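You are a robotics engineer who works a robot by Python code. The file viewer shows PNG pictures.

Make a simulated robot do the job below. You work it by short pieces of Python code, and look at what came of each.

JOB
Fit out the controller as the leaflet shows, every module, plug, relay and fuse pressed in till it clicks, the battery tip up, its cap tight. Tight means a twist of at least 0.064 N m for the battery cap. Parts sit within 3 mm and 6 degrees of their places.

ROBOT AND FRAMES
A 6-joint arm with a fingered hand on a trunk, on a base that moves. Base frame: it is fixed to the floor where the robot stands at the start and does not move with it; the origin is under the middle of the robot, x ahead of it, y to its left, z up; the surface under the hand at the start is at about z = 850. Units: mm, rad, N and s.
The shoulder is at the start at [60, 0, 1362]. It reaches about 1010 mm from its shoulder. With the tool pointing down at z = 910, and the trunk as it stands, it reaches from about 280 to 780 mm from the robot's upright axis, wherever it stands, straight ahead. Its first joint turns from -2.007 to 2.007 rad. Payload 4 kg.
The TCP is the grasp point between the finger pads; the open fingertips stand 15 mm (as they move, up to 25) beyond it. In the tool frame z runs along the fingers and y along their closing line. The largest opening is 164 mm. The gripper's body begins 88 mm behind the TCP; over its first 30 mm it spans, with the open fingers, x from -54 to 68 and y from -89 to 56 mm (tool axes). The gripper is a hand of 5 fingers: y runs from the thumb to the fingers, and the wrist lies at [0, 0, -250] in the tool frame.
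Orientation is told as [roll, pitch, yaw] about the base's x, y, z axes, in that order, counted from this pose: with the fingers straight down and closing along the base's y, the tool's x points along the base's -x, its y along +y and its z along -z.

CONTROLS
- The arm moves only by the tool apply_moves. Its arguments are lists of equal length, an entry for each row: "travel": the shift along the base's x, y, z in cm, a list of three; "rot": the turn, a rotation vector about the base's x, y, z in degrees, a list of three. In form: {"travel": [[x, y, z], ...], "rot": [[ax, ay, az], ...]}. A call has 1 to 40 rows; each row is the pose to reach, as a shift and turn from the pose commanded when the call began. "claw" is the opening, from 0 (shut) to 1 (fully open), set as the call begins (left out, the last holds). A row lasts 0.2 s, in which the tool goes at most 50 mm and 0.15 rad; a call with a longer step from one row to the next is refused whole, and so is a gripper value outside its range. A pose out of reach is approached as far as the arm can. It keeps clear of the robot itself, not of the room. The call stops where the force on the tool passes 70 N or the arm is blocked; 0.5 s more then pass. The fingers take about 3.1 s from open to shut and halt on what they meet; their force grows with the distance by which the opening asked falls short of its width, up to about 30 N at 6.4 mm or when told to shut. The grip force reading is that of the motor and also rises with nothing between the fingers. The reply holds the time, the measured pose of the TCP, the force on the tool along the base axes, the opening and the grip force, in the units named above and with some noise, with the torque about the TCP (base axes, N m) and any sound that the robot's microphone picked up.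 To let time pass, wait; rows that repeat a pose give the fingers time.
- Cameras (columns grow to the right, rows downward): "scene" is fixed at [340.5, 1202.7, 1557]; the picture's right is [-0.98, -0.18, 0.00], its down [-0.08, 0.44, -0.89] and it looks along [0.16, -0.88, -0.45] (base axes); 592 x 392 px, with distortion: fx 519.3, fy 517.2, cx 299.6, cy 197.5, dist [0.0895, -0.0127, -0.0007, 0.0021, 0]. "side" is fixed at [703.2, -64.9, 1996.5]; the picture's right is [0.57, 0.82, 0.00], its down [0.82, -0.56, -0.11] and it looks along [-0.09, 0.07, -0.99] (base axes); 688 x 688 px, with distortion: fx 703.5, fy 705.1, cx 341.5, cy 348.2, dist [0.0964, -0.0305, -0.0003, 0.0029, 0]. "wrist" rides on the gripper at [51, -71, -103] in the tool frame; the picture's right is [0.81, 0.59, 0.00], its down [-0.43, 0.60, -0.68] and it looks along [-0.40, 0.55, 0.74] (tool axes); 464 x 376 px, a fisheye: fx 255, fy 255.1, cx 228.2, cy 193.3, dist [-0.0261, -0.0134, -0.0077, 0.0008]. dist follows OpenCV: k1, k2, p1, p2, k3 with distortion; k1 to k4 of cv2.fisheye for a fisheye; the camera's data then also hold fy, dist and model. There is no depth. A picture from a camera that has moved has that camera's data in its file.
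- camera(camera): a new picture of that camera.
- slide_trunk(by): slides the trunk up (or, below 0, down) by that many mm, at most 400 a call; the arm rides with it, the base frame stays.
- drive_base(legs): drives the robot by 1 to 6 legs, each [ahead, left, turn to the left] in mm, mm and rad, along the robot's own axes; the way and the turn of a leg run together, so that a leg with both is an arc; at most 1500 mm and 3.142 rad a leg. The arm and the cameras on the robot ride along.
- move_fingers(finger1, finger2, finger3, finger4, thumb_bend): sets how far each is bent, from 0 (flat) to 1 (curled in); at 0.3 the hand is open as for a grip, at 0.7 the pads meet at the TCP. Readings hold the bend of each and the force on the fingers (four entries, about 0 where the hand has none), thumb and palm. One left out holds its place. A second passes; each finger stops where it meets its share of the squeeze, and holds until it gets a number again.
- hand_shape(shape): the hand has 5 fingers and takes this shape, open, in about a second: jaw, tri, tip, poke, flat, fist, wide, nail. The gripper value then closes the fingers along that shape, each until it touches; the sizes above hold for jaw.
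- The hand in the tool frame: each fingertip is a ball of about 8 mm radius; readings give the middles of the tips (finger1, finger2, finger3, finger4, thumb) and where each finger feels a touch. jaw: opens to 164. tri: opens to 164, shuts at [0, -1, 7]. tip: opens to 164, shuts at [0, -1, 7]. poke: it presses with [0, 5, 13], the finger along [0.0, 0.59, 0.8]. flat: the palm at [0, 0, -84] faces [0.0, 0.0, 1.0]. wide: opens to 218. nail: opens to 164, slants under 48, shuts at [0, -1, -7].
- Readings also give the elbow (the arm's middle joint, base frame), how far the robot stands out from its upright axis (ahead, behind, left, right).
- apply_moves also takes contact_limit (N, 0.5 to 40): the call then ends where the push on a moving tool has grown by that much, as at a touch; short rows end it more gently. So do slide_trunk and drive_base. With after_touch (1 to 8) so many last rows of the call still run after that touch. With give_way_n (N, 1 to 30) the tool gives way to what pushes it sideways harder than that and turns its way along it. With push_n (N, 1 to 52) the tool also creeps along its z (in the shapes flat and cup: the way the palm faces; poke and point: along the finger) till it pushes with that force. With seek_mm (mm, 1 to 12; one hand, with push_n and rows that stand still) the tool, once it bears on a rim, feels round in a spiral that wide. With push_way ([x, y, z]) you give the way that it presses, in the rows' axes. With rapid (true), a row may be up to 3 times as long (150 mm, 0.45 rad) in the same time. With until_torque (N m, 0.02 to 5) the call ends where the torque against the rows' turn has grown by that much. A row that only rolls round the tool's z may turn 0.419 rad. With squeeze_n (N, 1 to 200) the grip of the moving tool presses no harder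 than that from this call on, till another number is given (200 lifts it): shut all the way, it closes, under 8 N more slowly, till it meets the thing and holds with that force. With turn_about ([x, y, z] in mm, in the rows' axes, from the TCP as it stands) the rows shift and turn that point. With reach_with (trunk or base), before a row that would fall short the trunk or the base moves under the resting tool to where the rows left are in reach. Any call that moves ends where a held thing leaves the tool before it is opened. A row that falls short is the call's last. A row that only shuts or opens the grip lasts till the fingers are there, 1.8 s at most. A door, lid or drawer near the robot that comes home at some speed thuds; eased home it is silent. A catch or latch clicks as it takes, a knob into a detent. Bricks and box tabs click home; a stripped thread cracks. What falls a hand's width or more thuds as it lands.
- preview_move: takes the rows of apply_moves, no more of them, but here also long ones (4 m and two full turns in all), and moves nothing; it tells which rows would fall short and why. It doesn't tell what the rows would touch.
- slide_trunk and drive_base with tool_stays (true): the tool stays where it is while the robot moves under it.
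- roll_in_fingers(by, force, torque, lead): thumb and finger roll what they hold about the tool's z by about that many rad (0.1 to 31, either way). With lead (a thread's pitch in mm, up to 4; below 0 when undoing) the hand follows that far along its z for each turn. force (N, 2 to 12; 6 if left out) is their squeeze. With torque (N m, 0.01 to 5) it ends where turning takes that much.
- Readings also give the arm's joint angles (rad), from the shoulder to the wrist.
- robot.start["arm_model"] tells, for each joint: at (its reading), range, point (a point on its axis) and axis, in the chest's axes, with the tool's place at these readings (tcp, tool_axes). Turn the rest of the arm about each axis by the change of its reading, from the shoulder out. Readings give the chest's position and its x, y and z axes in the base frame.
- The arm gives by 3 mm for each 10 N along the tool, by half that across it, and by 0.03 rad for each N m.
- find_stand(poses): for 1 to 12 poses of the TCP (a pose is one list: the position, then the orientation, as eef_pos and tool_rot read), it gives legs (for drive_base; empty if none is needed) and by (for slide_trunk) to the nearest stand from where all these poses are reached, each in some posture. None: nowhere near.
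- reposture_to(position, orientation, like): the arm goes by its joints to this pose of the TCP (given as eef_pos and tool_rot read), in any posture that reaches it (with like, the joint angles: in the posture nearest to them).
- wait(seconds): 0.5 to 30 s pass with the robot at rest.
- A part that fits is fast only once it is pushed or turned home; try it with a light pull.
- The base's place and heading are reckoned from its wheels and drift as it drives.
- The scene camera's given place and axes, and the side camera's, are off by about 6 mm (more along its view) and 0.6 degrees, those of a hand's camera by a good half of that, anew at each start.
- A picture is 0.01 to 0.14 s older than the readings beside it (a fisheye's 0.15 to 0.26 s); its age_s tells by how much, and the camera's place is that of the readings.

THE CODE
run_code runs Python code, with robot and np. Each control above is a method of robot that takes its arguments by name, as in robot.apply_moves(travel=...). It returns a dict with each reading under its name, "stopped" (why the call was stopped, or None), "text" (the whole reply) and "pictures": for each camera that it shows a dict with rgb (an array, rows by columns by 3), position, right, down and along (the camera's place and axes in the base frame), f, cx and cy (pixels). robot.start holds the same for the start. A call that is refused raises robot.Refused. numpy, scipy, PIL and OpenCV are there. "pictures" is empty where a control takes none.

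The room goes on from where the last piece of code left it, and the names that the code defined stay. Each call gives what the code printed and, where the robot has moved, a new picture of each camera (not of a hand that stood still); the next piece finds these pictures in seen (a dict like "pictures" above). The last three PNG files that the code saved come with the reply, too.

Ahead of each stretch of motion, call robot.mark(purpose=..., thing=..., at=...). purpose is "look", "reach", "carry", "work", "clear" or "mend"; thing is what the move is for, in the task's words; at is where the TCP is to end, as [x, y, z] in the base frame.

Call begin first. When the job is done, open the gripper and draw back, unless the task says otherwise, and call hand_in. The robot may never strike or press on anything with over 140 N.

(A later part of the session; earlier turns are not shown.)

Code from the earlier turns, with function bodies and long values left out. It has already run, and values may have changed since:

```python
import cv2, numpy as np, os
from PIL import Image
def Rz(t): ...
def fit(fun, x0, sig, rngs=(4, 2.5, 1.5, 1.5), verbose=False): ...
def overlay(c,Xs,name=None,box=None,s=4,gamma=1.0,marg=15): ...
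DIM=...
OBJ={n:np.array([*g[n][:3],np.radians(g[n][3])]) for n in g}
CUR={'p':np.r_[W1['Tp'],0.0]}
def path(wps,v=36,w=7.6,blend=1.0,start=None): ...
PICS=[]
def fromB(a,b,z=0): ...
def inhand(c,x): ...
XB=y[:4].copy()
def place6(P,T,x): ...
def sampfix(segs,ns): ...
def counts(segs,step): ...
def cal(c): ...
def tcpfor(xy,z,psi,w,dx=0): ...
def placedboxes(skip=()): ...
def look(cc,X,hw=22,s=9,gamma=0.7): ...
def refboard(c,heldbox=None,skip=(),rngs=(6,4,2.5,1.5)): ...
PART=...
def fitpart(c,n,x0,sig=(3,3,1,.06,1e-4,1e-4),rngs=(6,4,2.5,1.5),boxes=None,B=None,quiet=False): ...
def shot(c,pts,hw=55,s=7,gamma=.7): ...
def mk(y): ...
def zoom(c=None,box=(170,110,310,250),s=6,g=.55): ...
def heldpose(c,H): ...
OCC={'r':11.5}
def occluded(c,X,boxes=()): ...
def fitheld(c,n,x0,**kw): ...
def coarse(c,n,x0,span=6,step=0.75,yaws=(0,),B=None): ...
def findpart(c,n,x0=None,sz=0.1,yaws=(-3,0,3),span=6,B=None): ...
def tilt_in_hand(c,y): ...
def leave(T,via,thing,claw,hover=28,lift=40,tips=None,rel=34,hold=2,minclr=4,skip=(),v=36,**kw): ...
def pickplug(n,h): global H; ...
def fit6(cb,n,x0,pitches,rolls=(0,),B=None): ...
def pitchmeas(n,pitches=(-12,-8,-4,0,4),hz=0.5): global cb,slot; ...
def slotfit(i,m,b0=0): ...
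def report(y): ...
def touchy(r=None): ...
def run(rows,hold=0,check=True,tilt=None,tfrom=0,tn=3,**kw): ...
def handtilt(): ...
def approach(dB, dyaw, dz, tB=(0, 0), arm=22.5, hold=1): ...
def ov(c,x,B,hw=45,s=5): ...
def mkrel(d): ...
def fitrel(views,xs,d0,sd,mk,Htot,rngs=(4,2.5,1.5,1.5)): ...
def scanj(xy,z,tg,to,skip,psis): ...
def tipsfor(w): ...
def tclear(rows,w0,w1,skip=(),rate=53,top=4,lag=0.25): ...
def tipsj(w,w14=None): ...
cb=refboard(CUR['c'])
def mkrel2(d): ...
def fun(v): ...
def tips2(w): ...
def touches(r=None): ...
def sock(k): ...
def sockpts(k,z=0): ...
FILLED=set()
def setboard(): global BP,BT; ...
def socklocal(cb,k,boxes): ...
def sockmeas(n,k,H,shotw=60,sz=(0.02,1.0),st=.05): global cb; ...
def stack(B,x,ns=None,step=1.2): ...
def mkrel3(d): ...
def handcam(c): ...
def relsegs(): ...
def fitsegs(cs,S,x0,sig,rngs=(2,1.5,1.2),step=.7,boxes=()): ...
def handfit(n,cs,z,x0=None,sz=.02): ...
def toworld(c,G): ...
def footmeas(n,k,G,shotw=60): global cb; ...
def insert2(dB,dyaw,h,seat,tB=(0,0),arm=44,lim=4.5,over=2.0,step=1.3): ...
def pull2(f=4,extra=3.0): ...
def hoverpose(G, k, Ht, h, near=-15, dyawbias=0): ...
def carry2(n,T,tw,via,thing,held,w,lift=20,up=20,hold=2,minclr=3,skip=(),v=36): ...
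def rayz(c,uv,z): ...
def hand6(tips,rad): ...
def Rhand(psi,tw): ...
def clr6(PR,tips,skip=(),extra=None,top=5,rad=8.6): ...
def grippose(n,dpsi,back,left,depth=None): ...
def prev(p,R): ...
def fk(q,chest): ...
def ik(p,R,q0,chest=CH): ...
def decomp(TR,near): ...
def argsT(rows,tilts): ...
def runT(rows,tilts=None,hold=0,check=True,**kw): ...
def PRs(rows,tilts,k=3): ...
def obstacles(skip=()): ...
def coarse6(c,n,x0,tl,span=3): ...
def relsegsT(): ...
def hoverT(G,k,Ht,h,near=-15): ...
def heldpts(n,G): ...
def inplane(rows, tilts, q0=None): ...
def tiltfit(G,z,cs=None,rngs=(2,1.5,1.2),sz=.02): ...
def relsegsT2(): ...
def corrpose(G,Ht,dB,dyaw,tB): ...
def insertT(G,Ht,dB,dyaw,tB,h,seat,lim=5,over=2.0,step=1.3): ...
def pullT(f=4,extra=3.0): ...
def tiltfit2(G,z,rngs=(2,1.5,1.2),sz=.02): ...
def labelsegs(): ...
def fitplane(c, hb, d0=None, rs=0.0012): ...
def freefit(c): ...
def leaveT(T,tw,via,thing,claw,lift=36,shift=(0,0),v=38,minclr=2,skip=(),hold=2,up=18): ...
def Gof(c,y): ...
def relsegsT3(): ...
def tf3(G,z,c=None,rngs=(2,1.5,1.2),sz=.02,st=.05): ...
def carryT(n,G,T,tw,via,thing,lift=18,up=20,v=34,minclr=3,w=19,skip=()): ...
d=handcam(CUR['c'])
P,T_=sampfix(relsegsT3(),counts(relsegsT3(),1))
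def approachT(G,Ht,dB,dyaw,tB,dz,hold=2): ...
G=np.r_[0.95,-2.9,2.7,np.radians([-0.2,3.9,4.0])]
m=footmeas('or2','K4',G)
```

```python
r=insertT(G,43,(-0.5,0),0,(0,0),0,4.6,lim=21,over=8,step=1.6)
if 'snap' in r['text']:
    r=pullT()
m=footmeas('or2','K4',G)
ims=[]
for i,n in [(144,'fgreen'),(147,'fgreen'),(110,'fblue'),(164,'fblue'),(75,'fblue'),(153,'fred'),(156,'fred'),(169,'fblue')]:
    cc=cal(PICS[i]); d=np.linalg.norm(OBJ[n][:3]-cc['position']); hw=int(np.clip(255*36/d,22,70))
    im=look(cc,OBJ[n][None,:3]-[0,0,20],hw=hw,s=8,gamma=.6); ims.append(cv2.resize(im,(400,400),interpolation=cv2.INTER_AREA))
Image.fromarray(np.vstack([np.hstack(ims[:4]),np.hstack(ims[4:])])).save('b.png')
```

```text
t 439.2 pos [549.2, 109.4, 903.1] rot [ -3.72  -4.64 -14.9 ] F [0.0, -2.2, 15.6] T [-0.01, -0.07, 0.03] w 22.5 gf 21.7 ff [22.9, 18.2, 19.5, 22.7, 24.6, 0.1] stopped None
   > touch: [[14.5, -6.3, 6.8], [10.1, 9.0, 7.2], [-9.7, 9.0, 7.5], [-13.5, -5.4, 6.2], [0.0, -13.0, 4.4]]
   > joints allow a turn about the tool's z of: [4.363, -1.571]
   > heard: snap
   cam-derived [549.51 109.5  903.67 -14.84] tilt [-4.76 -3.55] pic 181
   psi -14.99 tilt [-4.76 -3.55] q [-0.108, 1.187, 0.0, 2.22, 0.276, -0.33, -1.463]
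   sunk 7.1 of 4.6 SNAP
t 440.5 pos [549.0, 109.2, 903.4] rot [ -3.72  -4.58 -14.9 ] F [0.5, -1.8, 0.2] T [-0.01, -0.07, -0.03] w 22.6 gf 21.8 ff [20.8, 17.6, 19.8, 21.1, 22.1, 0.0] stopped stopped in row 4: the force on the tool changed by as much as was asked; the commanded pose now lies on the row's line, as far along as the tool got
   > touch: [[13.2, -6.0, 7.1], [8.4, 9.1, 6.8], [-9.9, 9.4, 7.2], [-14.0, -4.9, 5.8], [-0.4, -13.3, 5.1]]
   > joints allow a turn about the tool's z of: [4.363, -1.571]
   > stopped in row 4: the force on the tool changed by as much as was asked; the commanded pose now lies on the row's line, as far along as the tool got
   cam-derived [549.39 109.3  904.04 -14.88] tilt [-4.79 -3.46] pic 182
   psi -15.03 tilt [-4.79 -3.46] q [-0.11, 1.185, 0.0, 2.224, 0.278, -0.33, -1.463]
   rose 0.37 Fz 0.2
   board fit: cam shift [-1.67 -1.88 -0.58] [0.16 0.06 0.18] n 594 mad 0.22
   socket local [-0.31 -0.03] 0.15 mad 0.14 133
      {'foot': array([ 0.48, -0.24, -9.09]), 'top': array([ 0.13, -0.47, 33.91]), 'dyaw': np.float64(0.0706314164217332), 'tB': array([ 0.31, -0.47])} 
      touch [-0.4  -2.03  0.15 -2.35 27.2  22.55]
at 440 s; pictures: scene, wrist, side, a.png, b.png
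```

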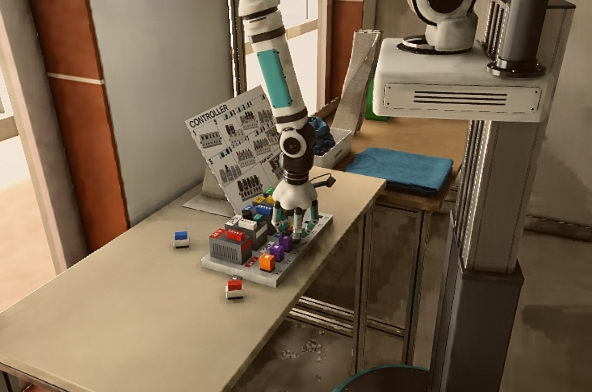

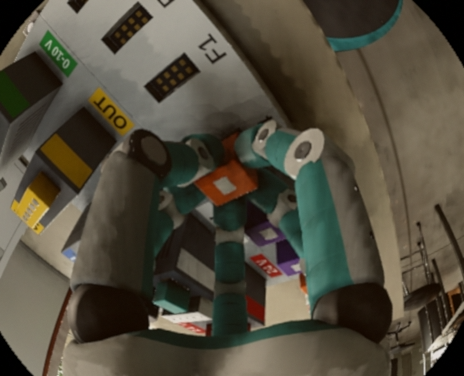

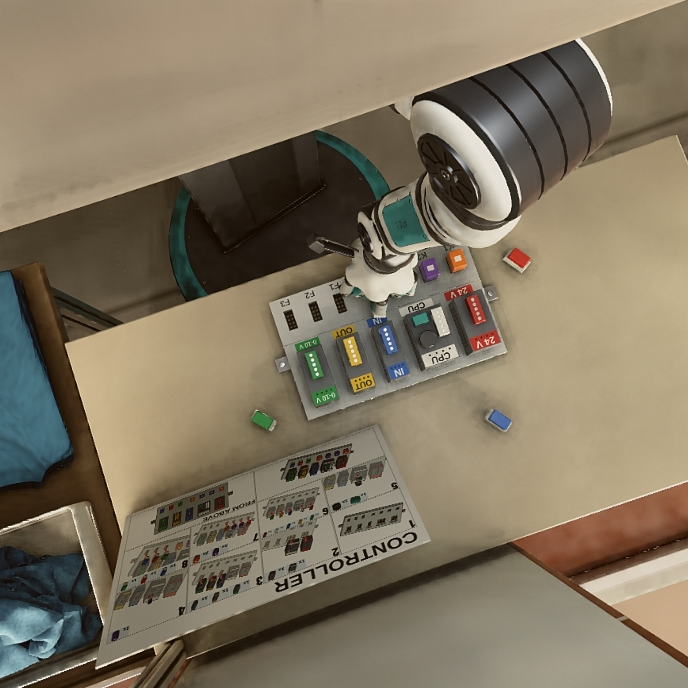

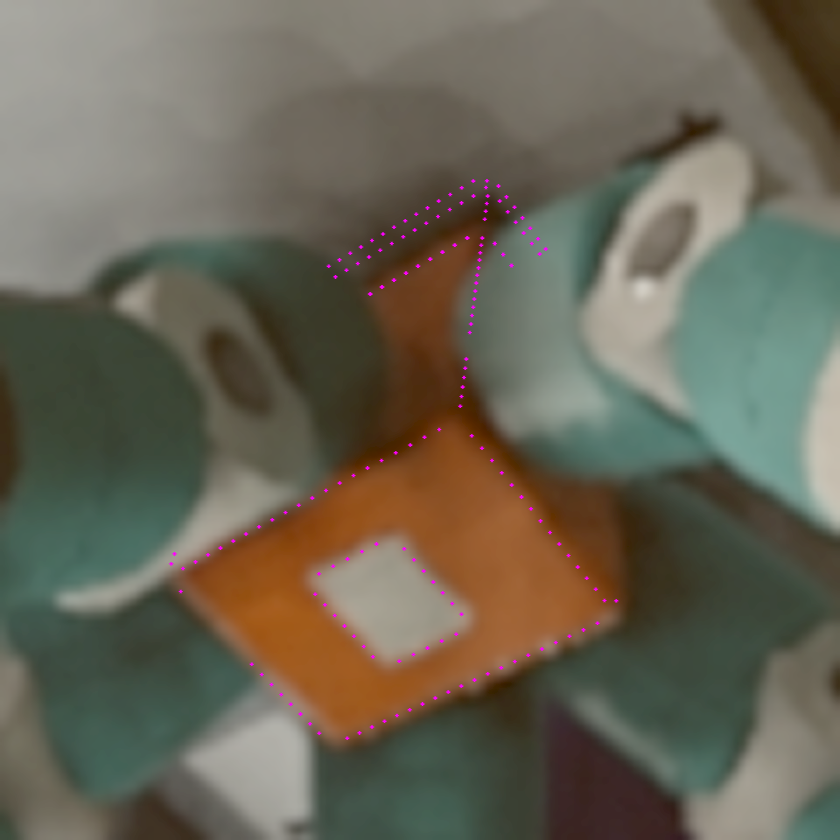

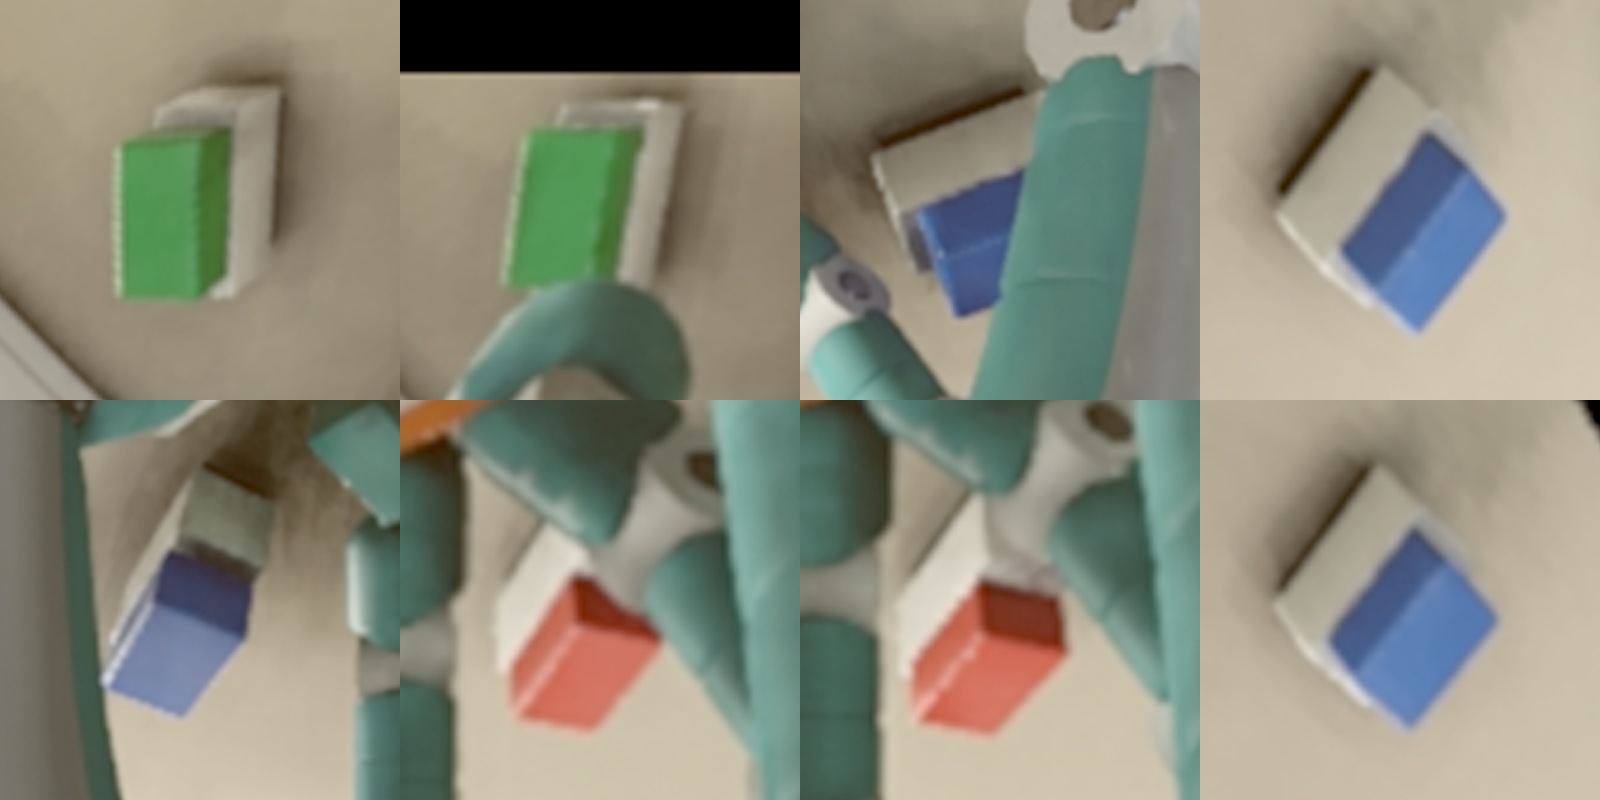

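```python
OBJ['or2']=np.r_[sock('K4')+[0,0,35.4],XB[3]]; FILLED.add('K4'); setboard()
def mkf(d): return [(d[0],d[1],0,-d[2]),(d[3],d[4],-d[2],-d[5])]
views=[(refboard(PICS[144],skip=['or1','or2','pur1','pur2']),'fgreen'),(refboard(PICS[147],skip=['or1','or2','pur1','pur2']),'fgreen'),(cal(PICS[164]),'fblue'),(cal(PICS[169]),'fblue'),(cal(PICS[110]),'fblue'),(cal(PICS[156]),'fred'),(cal(PICS[175]),'fblue'),(cal(PICS[160]),'fred')]
d0=np.array([28.5,16.8,12.6,36.4,17.2,33])
xs=[findpart(c,n,span=6,yaws=(-4,0,4),B=mkf(d0)) for c,n in views]
OCC['r']=9.5
v,ims=fitrel(views,xs,d0,[1,1,2,1,1,3],mkf,lambda d:d[5]+7.6,rngs=(3,2,1.5,1.5))
OCC['r']=11.5
Image.fromarray(cv2.resize(np.vstack([np.hstack(ims[:4]),np.hstack(ims[4:])]),None,fx=.7,fy=.7,interpolation=cv2.INTER_AREA)).save('a.png')
```

```text
board fit: cam shift [ 0.69 -0.33  0.25] [-0.07  0.08  0.05] n 564 mad 0.15
   board fit: cam shift [ 0.26  0.13 -1.75] [-0.01  0.05  0.06] n 875 mad 0.17
   fgreen [ 619.22 -155.58  892.06] [26.46 -0.   -0.  ] mad 0.24 251 | hand [ -48.01 -105.17   54.33   42.1 ] | board [  74.57 -233.72   19.57]
   fgreen [ 619.63 -155.63  892.07] [26.66 -0.   -0.  ] mad 0.21 187 | hand [ -26.4  -122.21   99.24   39.59] | board [  74.97 -233.66   19.58]
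   fblue [828.41 146.12 891.99] [21.47 -0.   -0.  ] mad 0.27 210 | hand [133.08  69.65  25.07  30.94] | board [197.95 112.05  19.5 ]
   fblue [828.31 146.41 892.03] [20.95  0.   -0.  ] mad 0.20 251 | hand [160.35  61.79  55.07  34.72] | board [197.77 112.31  19.54]
   fblue [830.25 147.   892.  ] [24.77 -0.    0.  ] mad 0.28 161 | hand [ 57.38  32.62 -14.38  -4.71] | board [199.49 113.38  19.51]
   fred [634.5  323.91 891.89] [18.96  0.   -0.  ] mad 0.33 202 | hand [-27.34  93.77  12.56  33.71] | board [-35.57 233.2   19.4 ]
   fblue [825.59 143.23 891.99] [20.23  0.   -0.  ] mad 0.21 216 | hand [ 90.97 156.9    3.13  16.41] | board [195.98 108.53  19.5 ]
   fred [634.46 322.63 891.96] [19.52 -0.   -0.  ] mad 0.29 151 | hand [-25.4  139.28  25.93  35.  ] | board [-35.28 231.95  19.47]
[[ 621.62 -157.11   -1.77    0.46]
 [ 621.05 -156.69   -1.67    0.46]
 [ 827.66  148.73    0.76    0.37]
 [ 828.38  147.05    2.22    0.36]
 [ 828.68  149.68    0.36    0.37]
 [ 636.33  325.57    1.17    0.33]
 [ 825.01  146.68    0.84    0.36]
 [ 637.21  326.1     0.07    0.34]] 
dims [29.19 16.69 12.87 38.14 16.83 31.34] sd [0.09 0.08 0.07 0.11 0.11 0.09] mad 0.18
at 440 s; pictures: a.png
```

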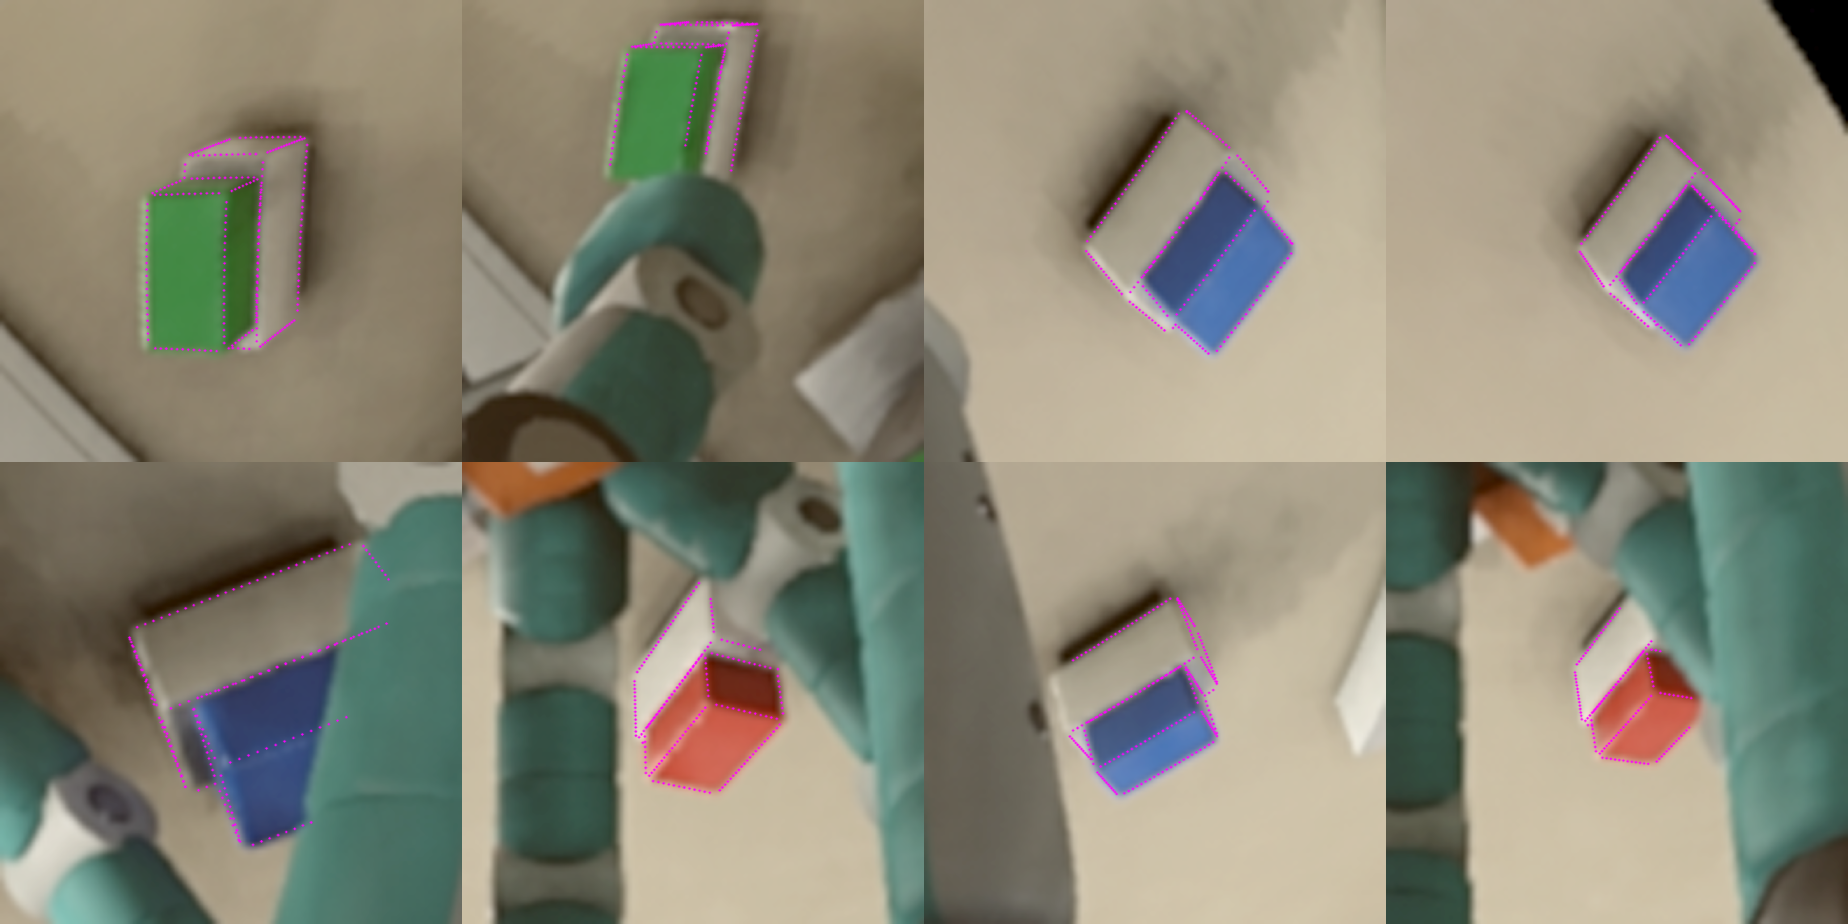

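```python
def sharedfit(groups,d0,sd,mk,x0s):
    ns=stack(mk(d0),np.zeros(6))[3]; nv=sum(len(g[1]) for g in groups); ng=len(groups)
    def fun(v):
        d=v[:len(d0)]; z=v[len(d0)]; o=len(d0)+1; out=[]; k=o+3*ng
        for gi,(nm,cs) in enumerate(groups):
            for c,s in cs:
                x=np.r_[v[o+3*gi:o+3*gi+2],z,v[o+3*gi+2],0,0]; x[:3]+=v[k:k+3]; k+=3; X,T,bx,_=stack(mk(d),x,ns); out.append((c,X,T,bx+placedboxes([nm,'or1','or2','pur1','pur2'])))
        return out
    v0=np.r_[d0,889,np.concatenate([[x[0],x[1],x[2]] for x in x0s]),np.zeros(3*nv)]; sg=np.r_[sd,3,[3,3,.05]*ng,np.concatenate([[s]*3 for g in groups for c,s in g[1]])]
    v=fit(fun,v0,sg,rngs=(4,2.5,1.5,1.5)); o=len(d0); print('dims',v[:o],'top z %.2f +- %.2f'%(v[o],fit.sd[o]),v[o+1:o+1+3*ng].reshape(-1,3),'\noff',v[o+1+3*ng:].reshape(-1,3),'mad %.2f'%fit.mad)
    return v,[shot(c,[X[~occluded(c,X,bx)]],hw=50,s=4) for c,X,T,bx in fun(v)]
sk=['or1','or2','pur1','pur2']
groups=[('fblue',[(cal(PICS[i]),1.0) for i in (164,169,110,175,75)]),('fgreen',[(views[0][0],.4),(views[1][0],.4),(refboard(PICS[89],skip=sk),.5),(cal(PICS[137]),1.0)]),('fred',[(cal(PICS[156]),1.0),(cal(PICS[160]),1.0),(cal(PICS[157]),1.0)])]
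OCC['r']=9.5
v,ims=sharedfit(groups,[29.2,16.7,12.9,38.1,16.8,31.3],[1,1,1,1,1,2],mkf,[(827.6,148,.37),(621,-156.7,.46),(636.3,325.5,.335)])
OCC['r']=11.5
Image.fromarray(np.vstack([np.hstack(ims[k:k+4]) for k in (0,4,8)])).save('a.png')
```

```text
board fit: cam shift [ 2.37  0.73 -1.1 ] [ 0.2   0.16 -0.  ] n 285 mad 0.20
dims [28.67 16.66 12.82 37.56 16.88 31.07] top z 889.99 +- 0.38 [[ 827.65  147.12    0.37]
 [ 620.2  -155.78    0.45]
 [ 636.43  324.62    0.33]] 
off [[ 0.06  0.78  0.46]
 [ 0.89 -1.25  2.77]
 [ 1.87  1.35  0.97]
 [-2.3  -1.47  0.55]
 [-0.51  0.49 -0.45]
 [ 0.22 -0.5  -0.24]
 [ 0.12 -0.33 -0.32]
 [ 0.1   1.05 -0.7 ]
 [-2.63  1.12  1.11]
 [-0.91  0.16  0.89]
 [-0.03  0.42 -0.07]
 [ 0.96 -0.68  0.18]] mad 0.18
at 440 s; pictures: a.png
```

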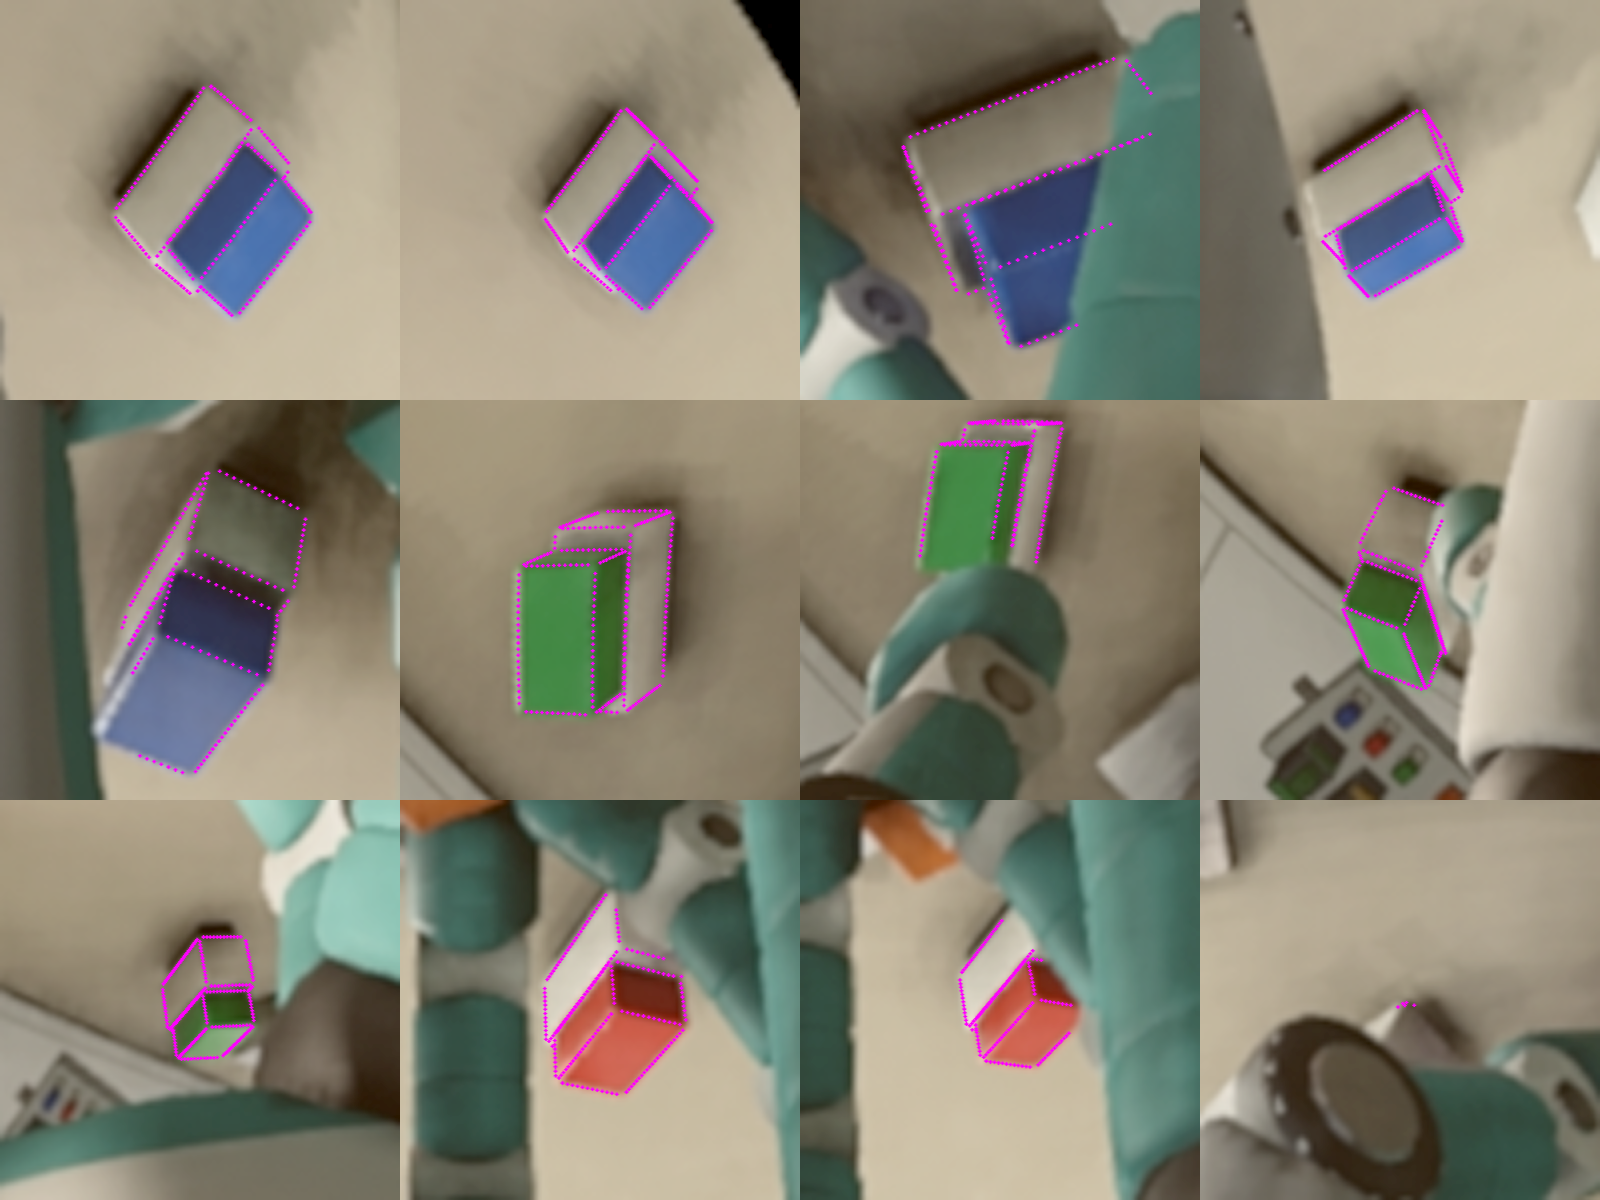

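```python
PART['fuse']=[(28.7,16.7,0,-12.8),(37.6,16.9,-12.8,-31.3),(31.3,13.3,-31.3,-39.6)]
for n,x in zip(['fblue','fgreen','fred'],v[7:16].reshape(-1,3)): OBJ[n]=np.r_[x[:2],889.9,x[2]]; DIM[n]=(31,17,39.8)
Hv=tcpfor(OBJ['fgreen'][:2],892.4+26,np.degrees(OBJ['fgreen'][3]),21)
via=[np.r_[fromB(-62,-70)[:2],955,-6],np.r_[fromB(-25,-185)[:2],958,12],np.r_[fromB(60,-230)[:2],945,24]]
r=leaveT(Hv,np.zeros(2),via,'green fuse for F1',37,shift=(0,-1.5),up=14,v=32)
if r is not None:
    c=cal(CUR['c']); y=findpart(c,'fgreen',span=4,yaws=(-3,0,3),B=PART['fuse'][:2]); h=inhand(c,y)
    Image.fromarray(shot(c,[fitpart.pts],hw=60,s=7)).save('a.png')
```

```text
15 [('or2', (3.2, 'f2', 0)), ('pur2', (5.8, 'f2', 0)), ('pgreen', (10.1, 'f4', 16)), ('mIN', (14.6, 'f4', 0)), ('pblue', (14.6, 'f4', 0))]
   q5 [ 0.27  0.27  0.27  0.26  0.21  0.17  0.11  0.06  0.01  0.    0.01 -0.01 -0.   -0.   -0.  ] 
   q6 [-0.32 -0.32 -0.31 -0.3  -0.3  -0.3  -0.28 -0.23 -0.17 -0.11 -0.02  0.06  0.13  0.15  0.15]
t 445.4 pos [619.1, -153.7, 916.2] rot [ 0.17 -0.23 25.84] F [-0.7, 0.0, -0.3] T [0.0, 0.0, 0.0] w 38.1 gf 0.0 ff [0.1, 0.1, 0.0, 0.1, 0.0, 0.0] stopped None
   > mean force: [0.18, 0.09, 0.03]
   > joints allow a turn about the tool's z of: [5.585, -0.349]
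   cam-derived [ 617.06 -154.33  916.76   25.99] tilt [ 0.29 -0.09] pic 183
   psi 25.99 tilt [ 0.29 -0.09] q [0.62, 1.161, 0.0, 1.836, 0.037, 0.145, -2.679]
   fgreen [ 618.86 -154.15  889.96] [27.06 -0.   -0.  ] mad 0.20 108 | hand [-1.6  -0.73 26.8   1.07] | board [  73.85 -232.44   17.47]
at 445 s; pictures: scene, wrist, side, a.png
```

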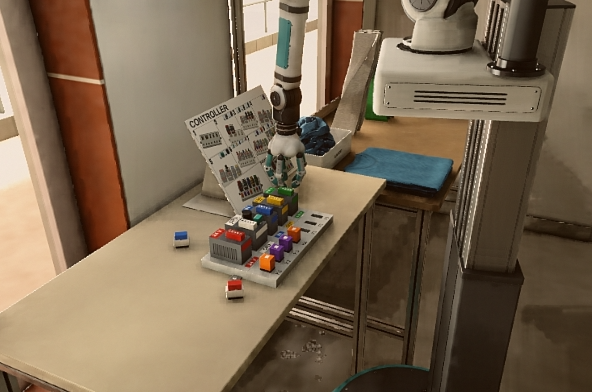

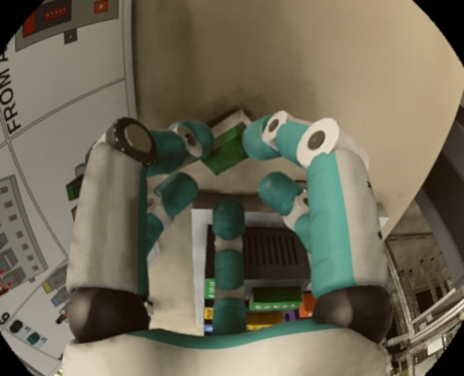

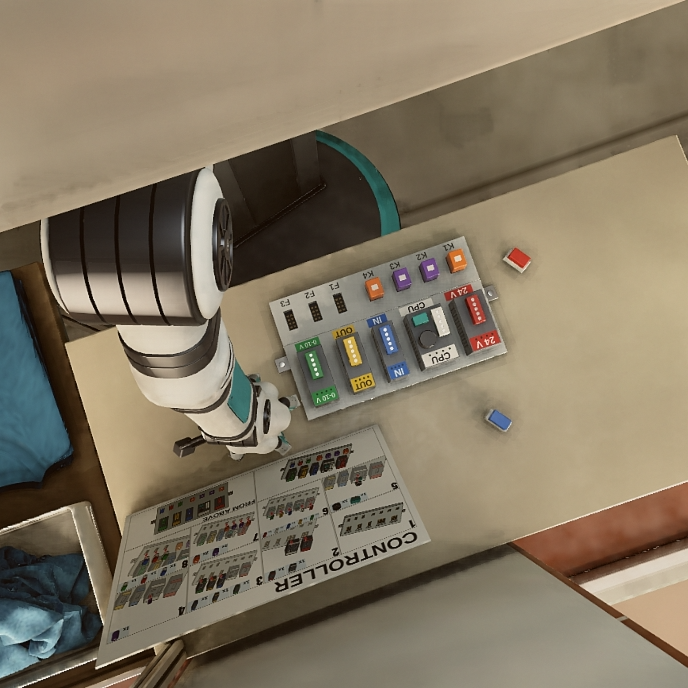

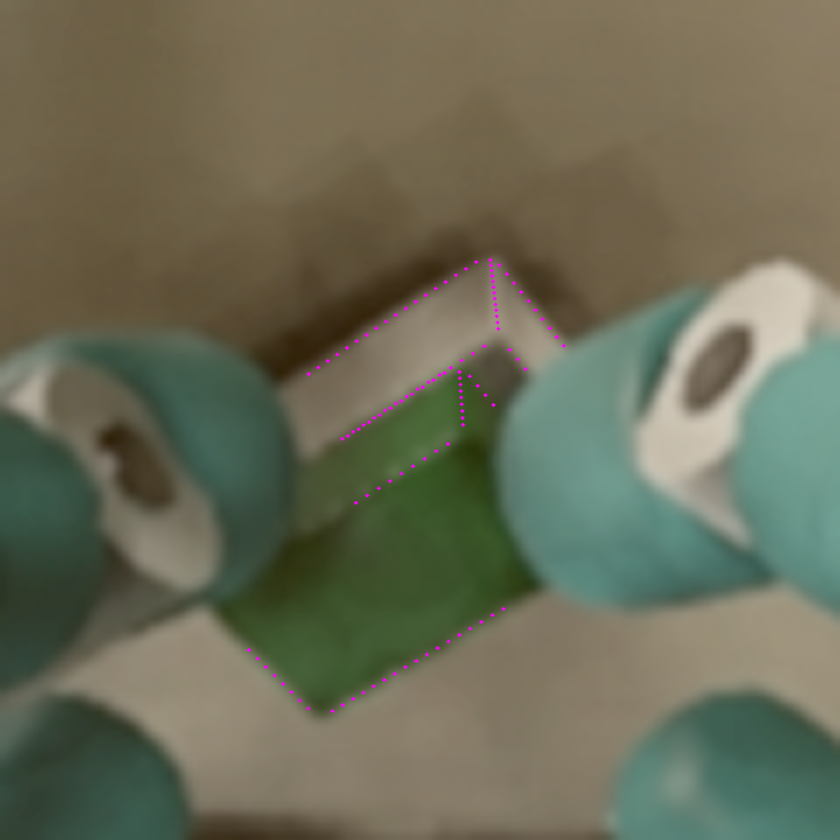

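```python
def downT(y,want,dyaw=0,v=8,hold=2,**kw):
    c=cal(CUR['c']); R2=Rz(np.radians(dyaw))@c['TR']; d=y[:3]-R2@np.array(want)-c['Tp']; p=CUR['p']
    return runT(path([p+np.r_[d[:2],d[2]*0.35,dyaw],p+np.r_[d,dyaw]],v=v),hold=hold,**kw)
def checkdown(n):
    c=cal(CUR['c']); y=findpart(c,n,heldpose(c,np.r_[0,-2,2.8,0]),sz=1.5,span=3,yaws=(0,),B=PART['fuse'][:2]); Image.fromarray(shot(c,[fitpart.pts],hw=60,s=7,gamma=.55)).save('a.png'); return c,y
OBJ['fgreen']=y[:4].copy()
r=downT(y,[0,-2.0,2.8],dyaw=h[3]*0.8,hold=1); print(r['fingertips'])
c,y=checkdown('fgreen')
```

```text
t 446.9 pos [618.4, -152.6, 893.2] rot [ 0.17  0.   26.59] F [0.8, -0.9, 0.5] T [0.01, -0.02, 0.0] w 38.1 gf 0.1 ff [0.0, 0.1, 0.0, 0.0, 0.0, 0.0] stopped None
   > joints allow a turn about the tool's z of: [5.76, -0.349]
   cam-derived [ 618.01 -151.45  894.47   26.6 ] tilt [0.19 0.04] pic 184
   psi 26.60 tilt [0.19 0.04] q [0.614, 1.222, 0.0, 1.791, 0.007, 0.131, -2.656]
[[24.9, -8.2, 6.1], [14.7, 22.2, 6.2], [-14.8, 21.4, 7.4], [-25.7, -7.4, 7.3], [0.1, -26.9, 6.0]]
   fgreen [ 618.52 -155.86  891.28] [26.69 -0.    0.  ] mad 0.19 109 | hand [ 1.52 -4.18  3.18  0.09] | board [  73.96 -234.18   18.79]
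at 447 s; pictures: scene, wrist, side, a.png
```

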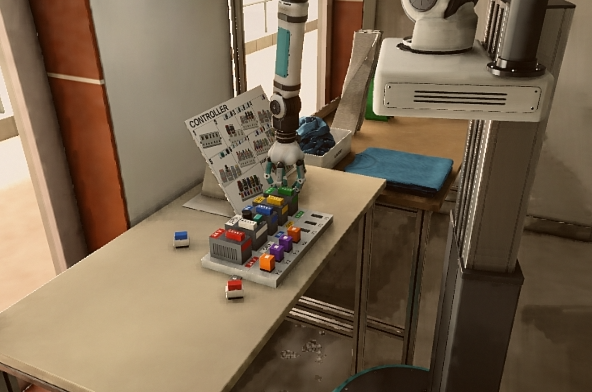

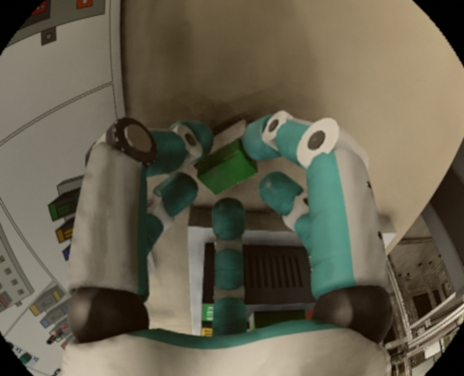

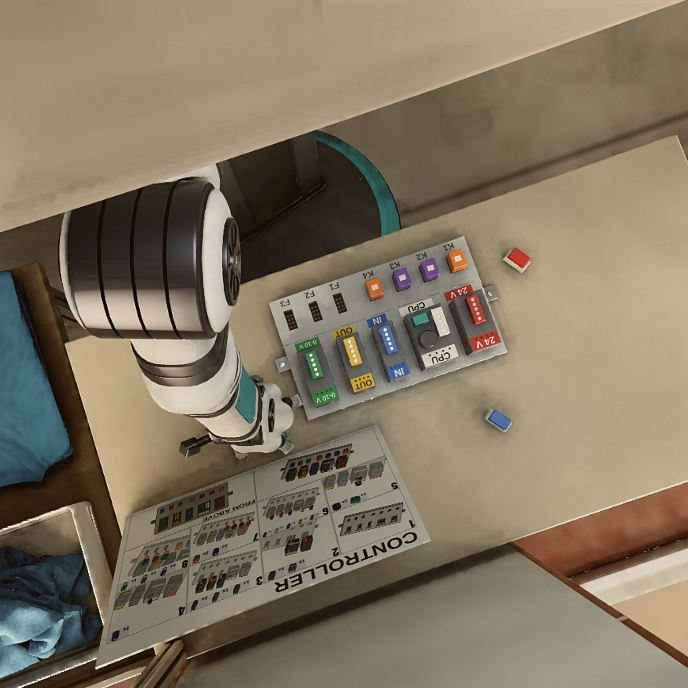

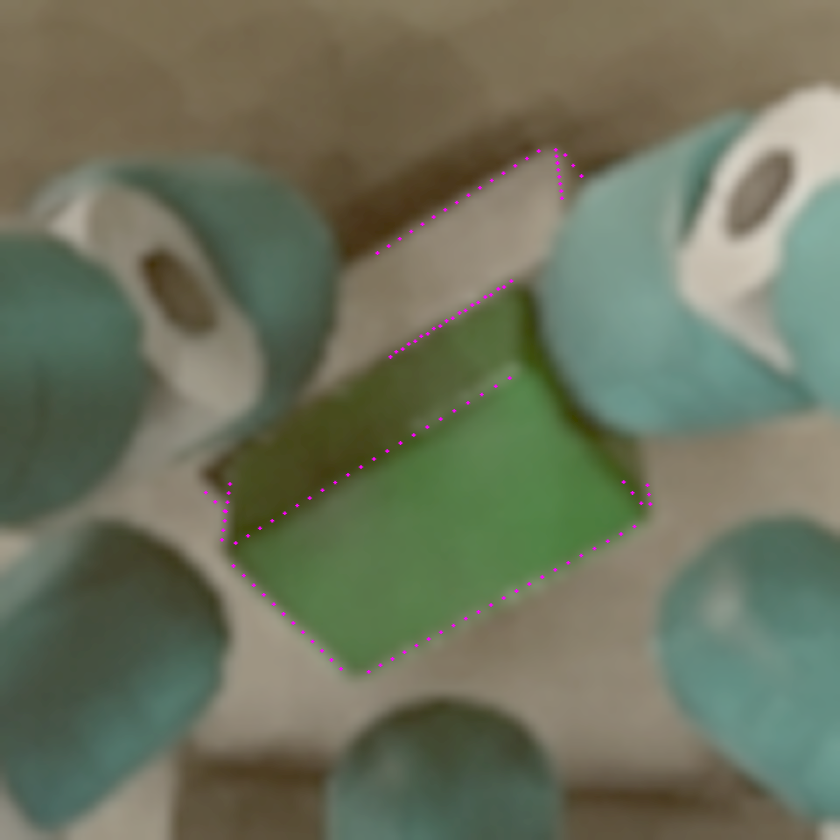

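```python
r=runT([CUR['p']+np.r_[c['TR']@np.array([1.1,-1.6,1.0]),0]],check=False)
r=runT([CUR['p']]*3,check=False,claw=0.0); print(r['fingertips'],touches())
Image.fromarray(zoom(CUR['c'],(183,100,283,210),s=8,g=.5)).save('b.png')
c=cal(CUR['c']); x=coarse(c,'fgreen',heldpose(c,np.r_[0,-2,1.5,0]),span=2.25,B=PART['fuse'][:2]); y=fitheld(c,'fgreen',x,sig=(2,2,1,.05,.04,.04),rngs=(2.5,1.5,1.5),B=PART['fuse'][:2]); G=Gof(c,y); print(G[:3],np.degrees(G[3:]))
Image.fromarray(shot(c,[fitpart.pts],hw=55,s=8,gamma=.5)).save('a.png')
```

```text
t 447.4 pos [618.4, -153.8, 891.7] rot [ 0.17  0.   26.59] F [-1.3, 0.7, -0.7] T [-0.01, 0.02, 0.03] w 38.1 gf 0.0 ff [0.2, 0.0, 0.1, 0.0, 0.1, 0.1] stopped None
   > joints allow a turn about the tool's z of: [5.76, -0.349]
   cam-derived [ 618.33 -155.23  892.93   26.52] tilt [0.1  0.09] pic 185
   psi 26.52 tilt [0.1  0.09] q [0.618, 1.227, 0.0, 1.784, 0.007, 0.133, -2.66]
t 449.2 pos [618.5, -153.8, 891.7] rot [ 0.17  0.   26.59] F [-0.1, -0.9, 0.4] T [0.01, 0.0, 0.05] w 20.9 gf 22.1 ff [19.4, 15.7, 17.2, 18.8, 22.1, 0.0] stopped None
   > mean force: [0.07, -0.17, 0.17]
   > touch: [[16.3, -5.3, 4.8], [8.7, 7.7, 5.2], [-6.9, 8.7, 6.1], [-13.9, -4.0, 5.5], [-0.7, -10.2, 5.7]]
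   > joints allow a turn about the tool's z of: [5.76, -0.349]
   cam-derived [ 618.45 -155.17  893.     26.53] tilt [0.08 0.07] pic 186
   psi 26.53 tilt [0.08 0.07] q [0.618, 1.227, 0.0, 1.784, 0.007, 0.133, -2.66]
[[20.9, -5.9, 4.5], [7.8, 11.9, 4.7], [-7.2, 13.9, 5.3], [-17.8, -5.0, 5.4], [0.7, -15.1, 6.0]] [ 1.2  -1.    1.55 -1.1  30.2  18.4 ]
   fgreen [ 617.33 -159.55  894.16] [25.1   2.7  -0.48] mad 0.13 63 | hand [ 2.96 -3.42 -1.17 -1.43] | board [  73.78 -238.05   21.67]
[-2.96 -3.42  1.17] [-1.43  2.1  -1.67]
at 449 s; pictures: scene, wrist, side, b.png, a.png
```

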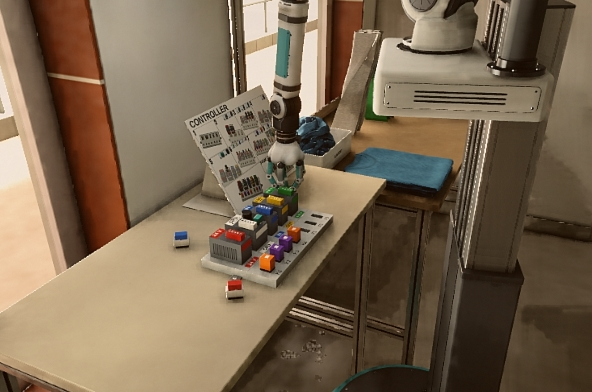

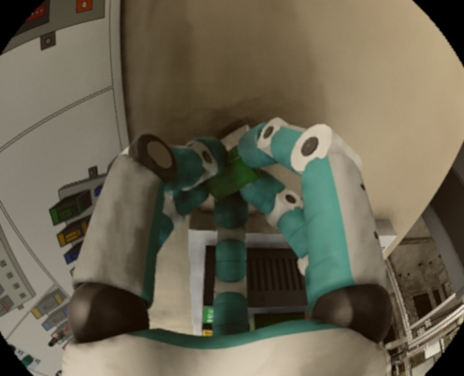

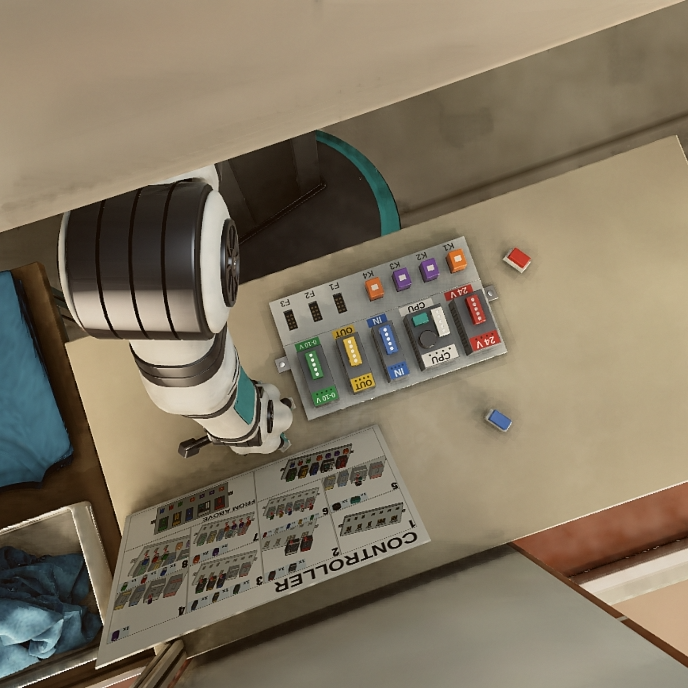

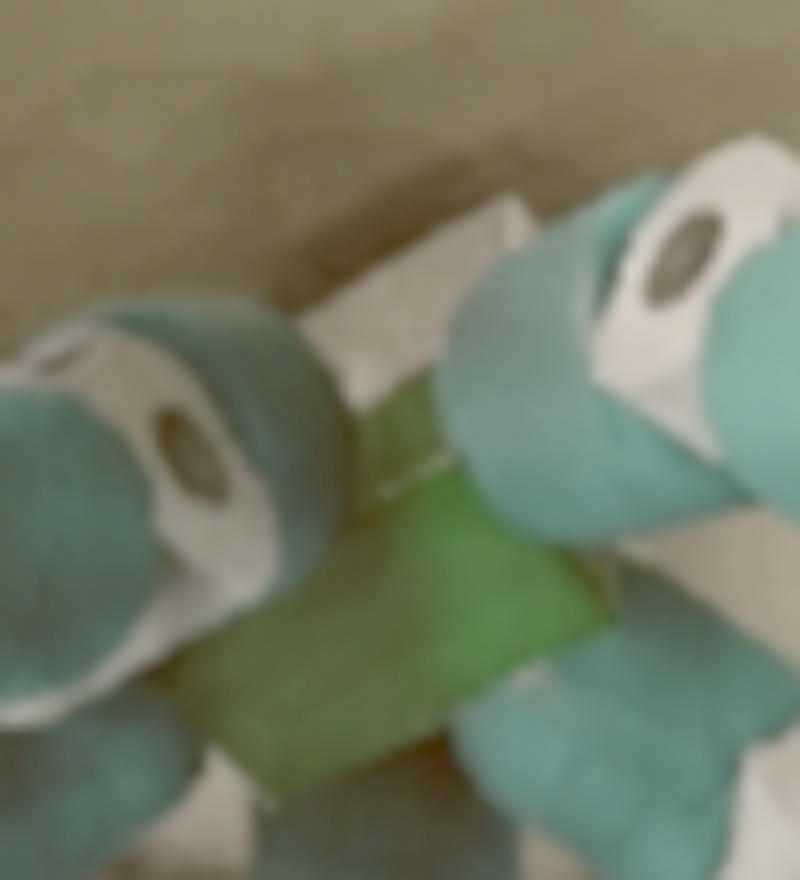

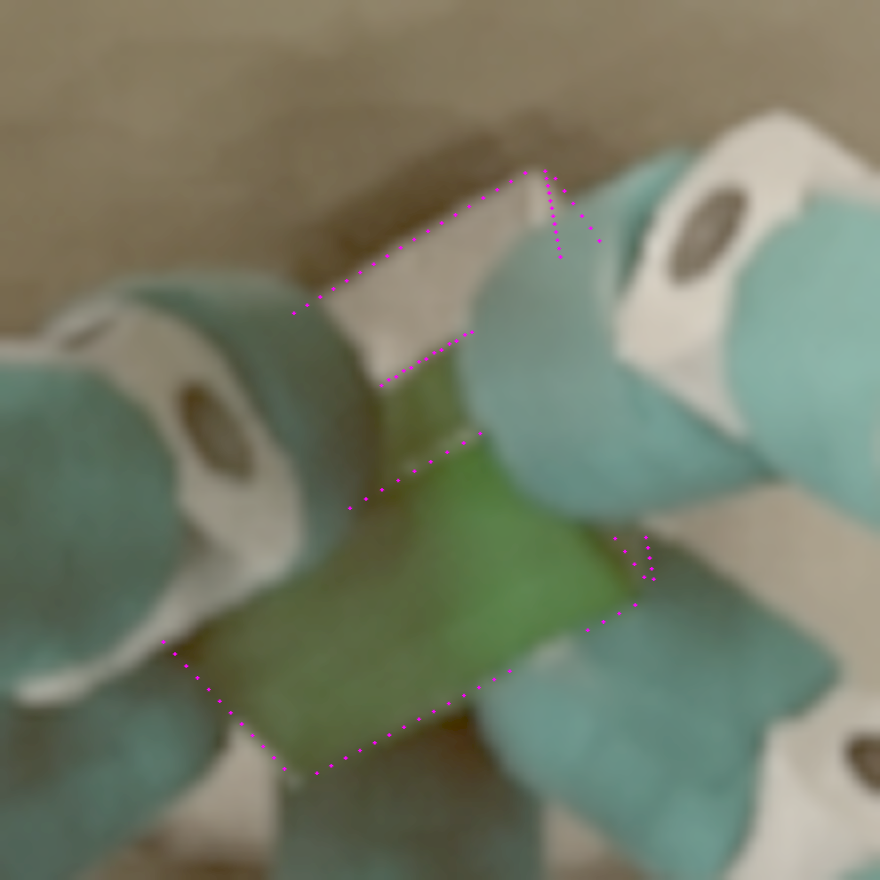

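```python
def fusesegs():
    L,W=28.7/2,16.7/2; L2,W2=37.6/2,16.9/2
    return [((-L+1.5,W,0),(L-2,W,0)),((L,-W+2,0),(L,W-2,0)),((-L+2,-W,0),(-L+9,-W,0)),((-L,1,0),(-L,W-1.5,0)),((-L+3,-W,-12.8),(-L+8,-W,-12.8)),((-L2+1.5,-W2,-31.3),(-L2+18,-W2,-31.3)),((-L2,-W2+.8,-31.3),(-L2,-W2+3,-31.3))]
def ff(G,z,c=None,rngs=(2,1.5,1.2),sz=.02,st=.04):
    c=c or CUR['c']; x0=np.r_[G[:2]+np.array([-.49,-.68])*(z-G[2]),z,G[3:]]
    g=fitsegs([c],fusesegs(),x0,(2,2,sz,.05,st,st),rngs=rngs,step=.5)
    print('   in hand',g[:3],np.degrees(g[3:]),'mad %.2f'%fit.mad,place6(np.array([[0,0,-(g[2]+5.7)],[0,0,-39.6]]),np.zeros((2,3)),g)[0].round(2).tolist(),'world tilt',np.degrees(toworld(cal(c),g)[4:])); return g
for z in (-3.2,-4.8,-6.2): ff(np.r_[-1.5,-4.2,-3.2,0,0,0],z,PICS[184])
im0=fitsegs.im[0]
for z in (-.5,-3.2,-2): g=ff(G,z)
G=g.copy(); Image.fromarray(np.hstack([im0,fitsegs.im[0]])).save('a.png')
```

```text
in hand [-1.03 -4.25 -3.2 ] [ 1.1  -0.04  2.79] mad 0.08 [[-1.15, -4.25, -5.7], [-2.96, -4.28, -42.75]] world tilt [-1.09  2.51]
   in hand [-0.35 -3.03 -4.8 ] [ 0.42 -1.13  1.03] mad 0.09 [[-0.36, -3.04, -5.7], [-1.06, -3.81, -44.39]] world tilt [-1.28  0.45]
   in hand [ 0.43 -1.76 -6.2 ] [-0.09 -2.72  0.93] mad 0.08 [[0.44, -1.73, -5.7], [-0.21, -3.64, -45.75]] world tilt [-2.66 -0.35]
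   in hand [-1.84 -2.34 -0.5 ] [-0.94  1.58 -1.67] mad 0.15 [[-1.68, -2.2, -5.7], [-0.68, -1.25, -40.07]] world tilt [ 2.24 -0.72]
   in hand [-0.05 -0.17 -3.2 ] [-0.28 -0.04 -2.35] mad 0.14 [[0.05, -0.17, -5.7], [1.57, -0.2, -42.77]] world tilt [ 1.09 -2.05]
   in hand [-0.19 -1.37 -2.  ] [0.89 1.13 1.61] mad 0.12 [[-0.3, -1.3, -5.7], [-1.3, -0.59, -41.58]] world tilt [0.37 2.01]
at 449 s; pictures: a.png
```

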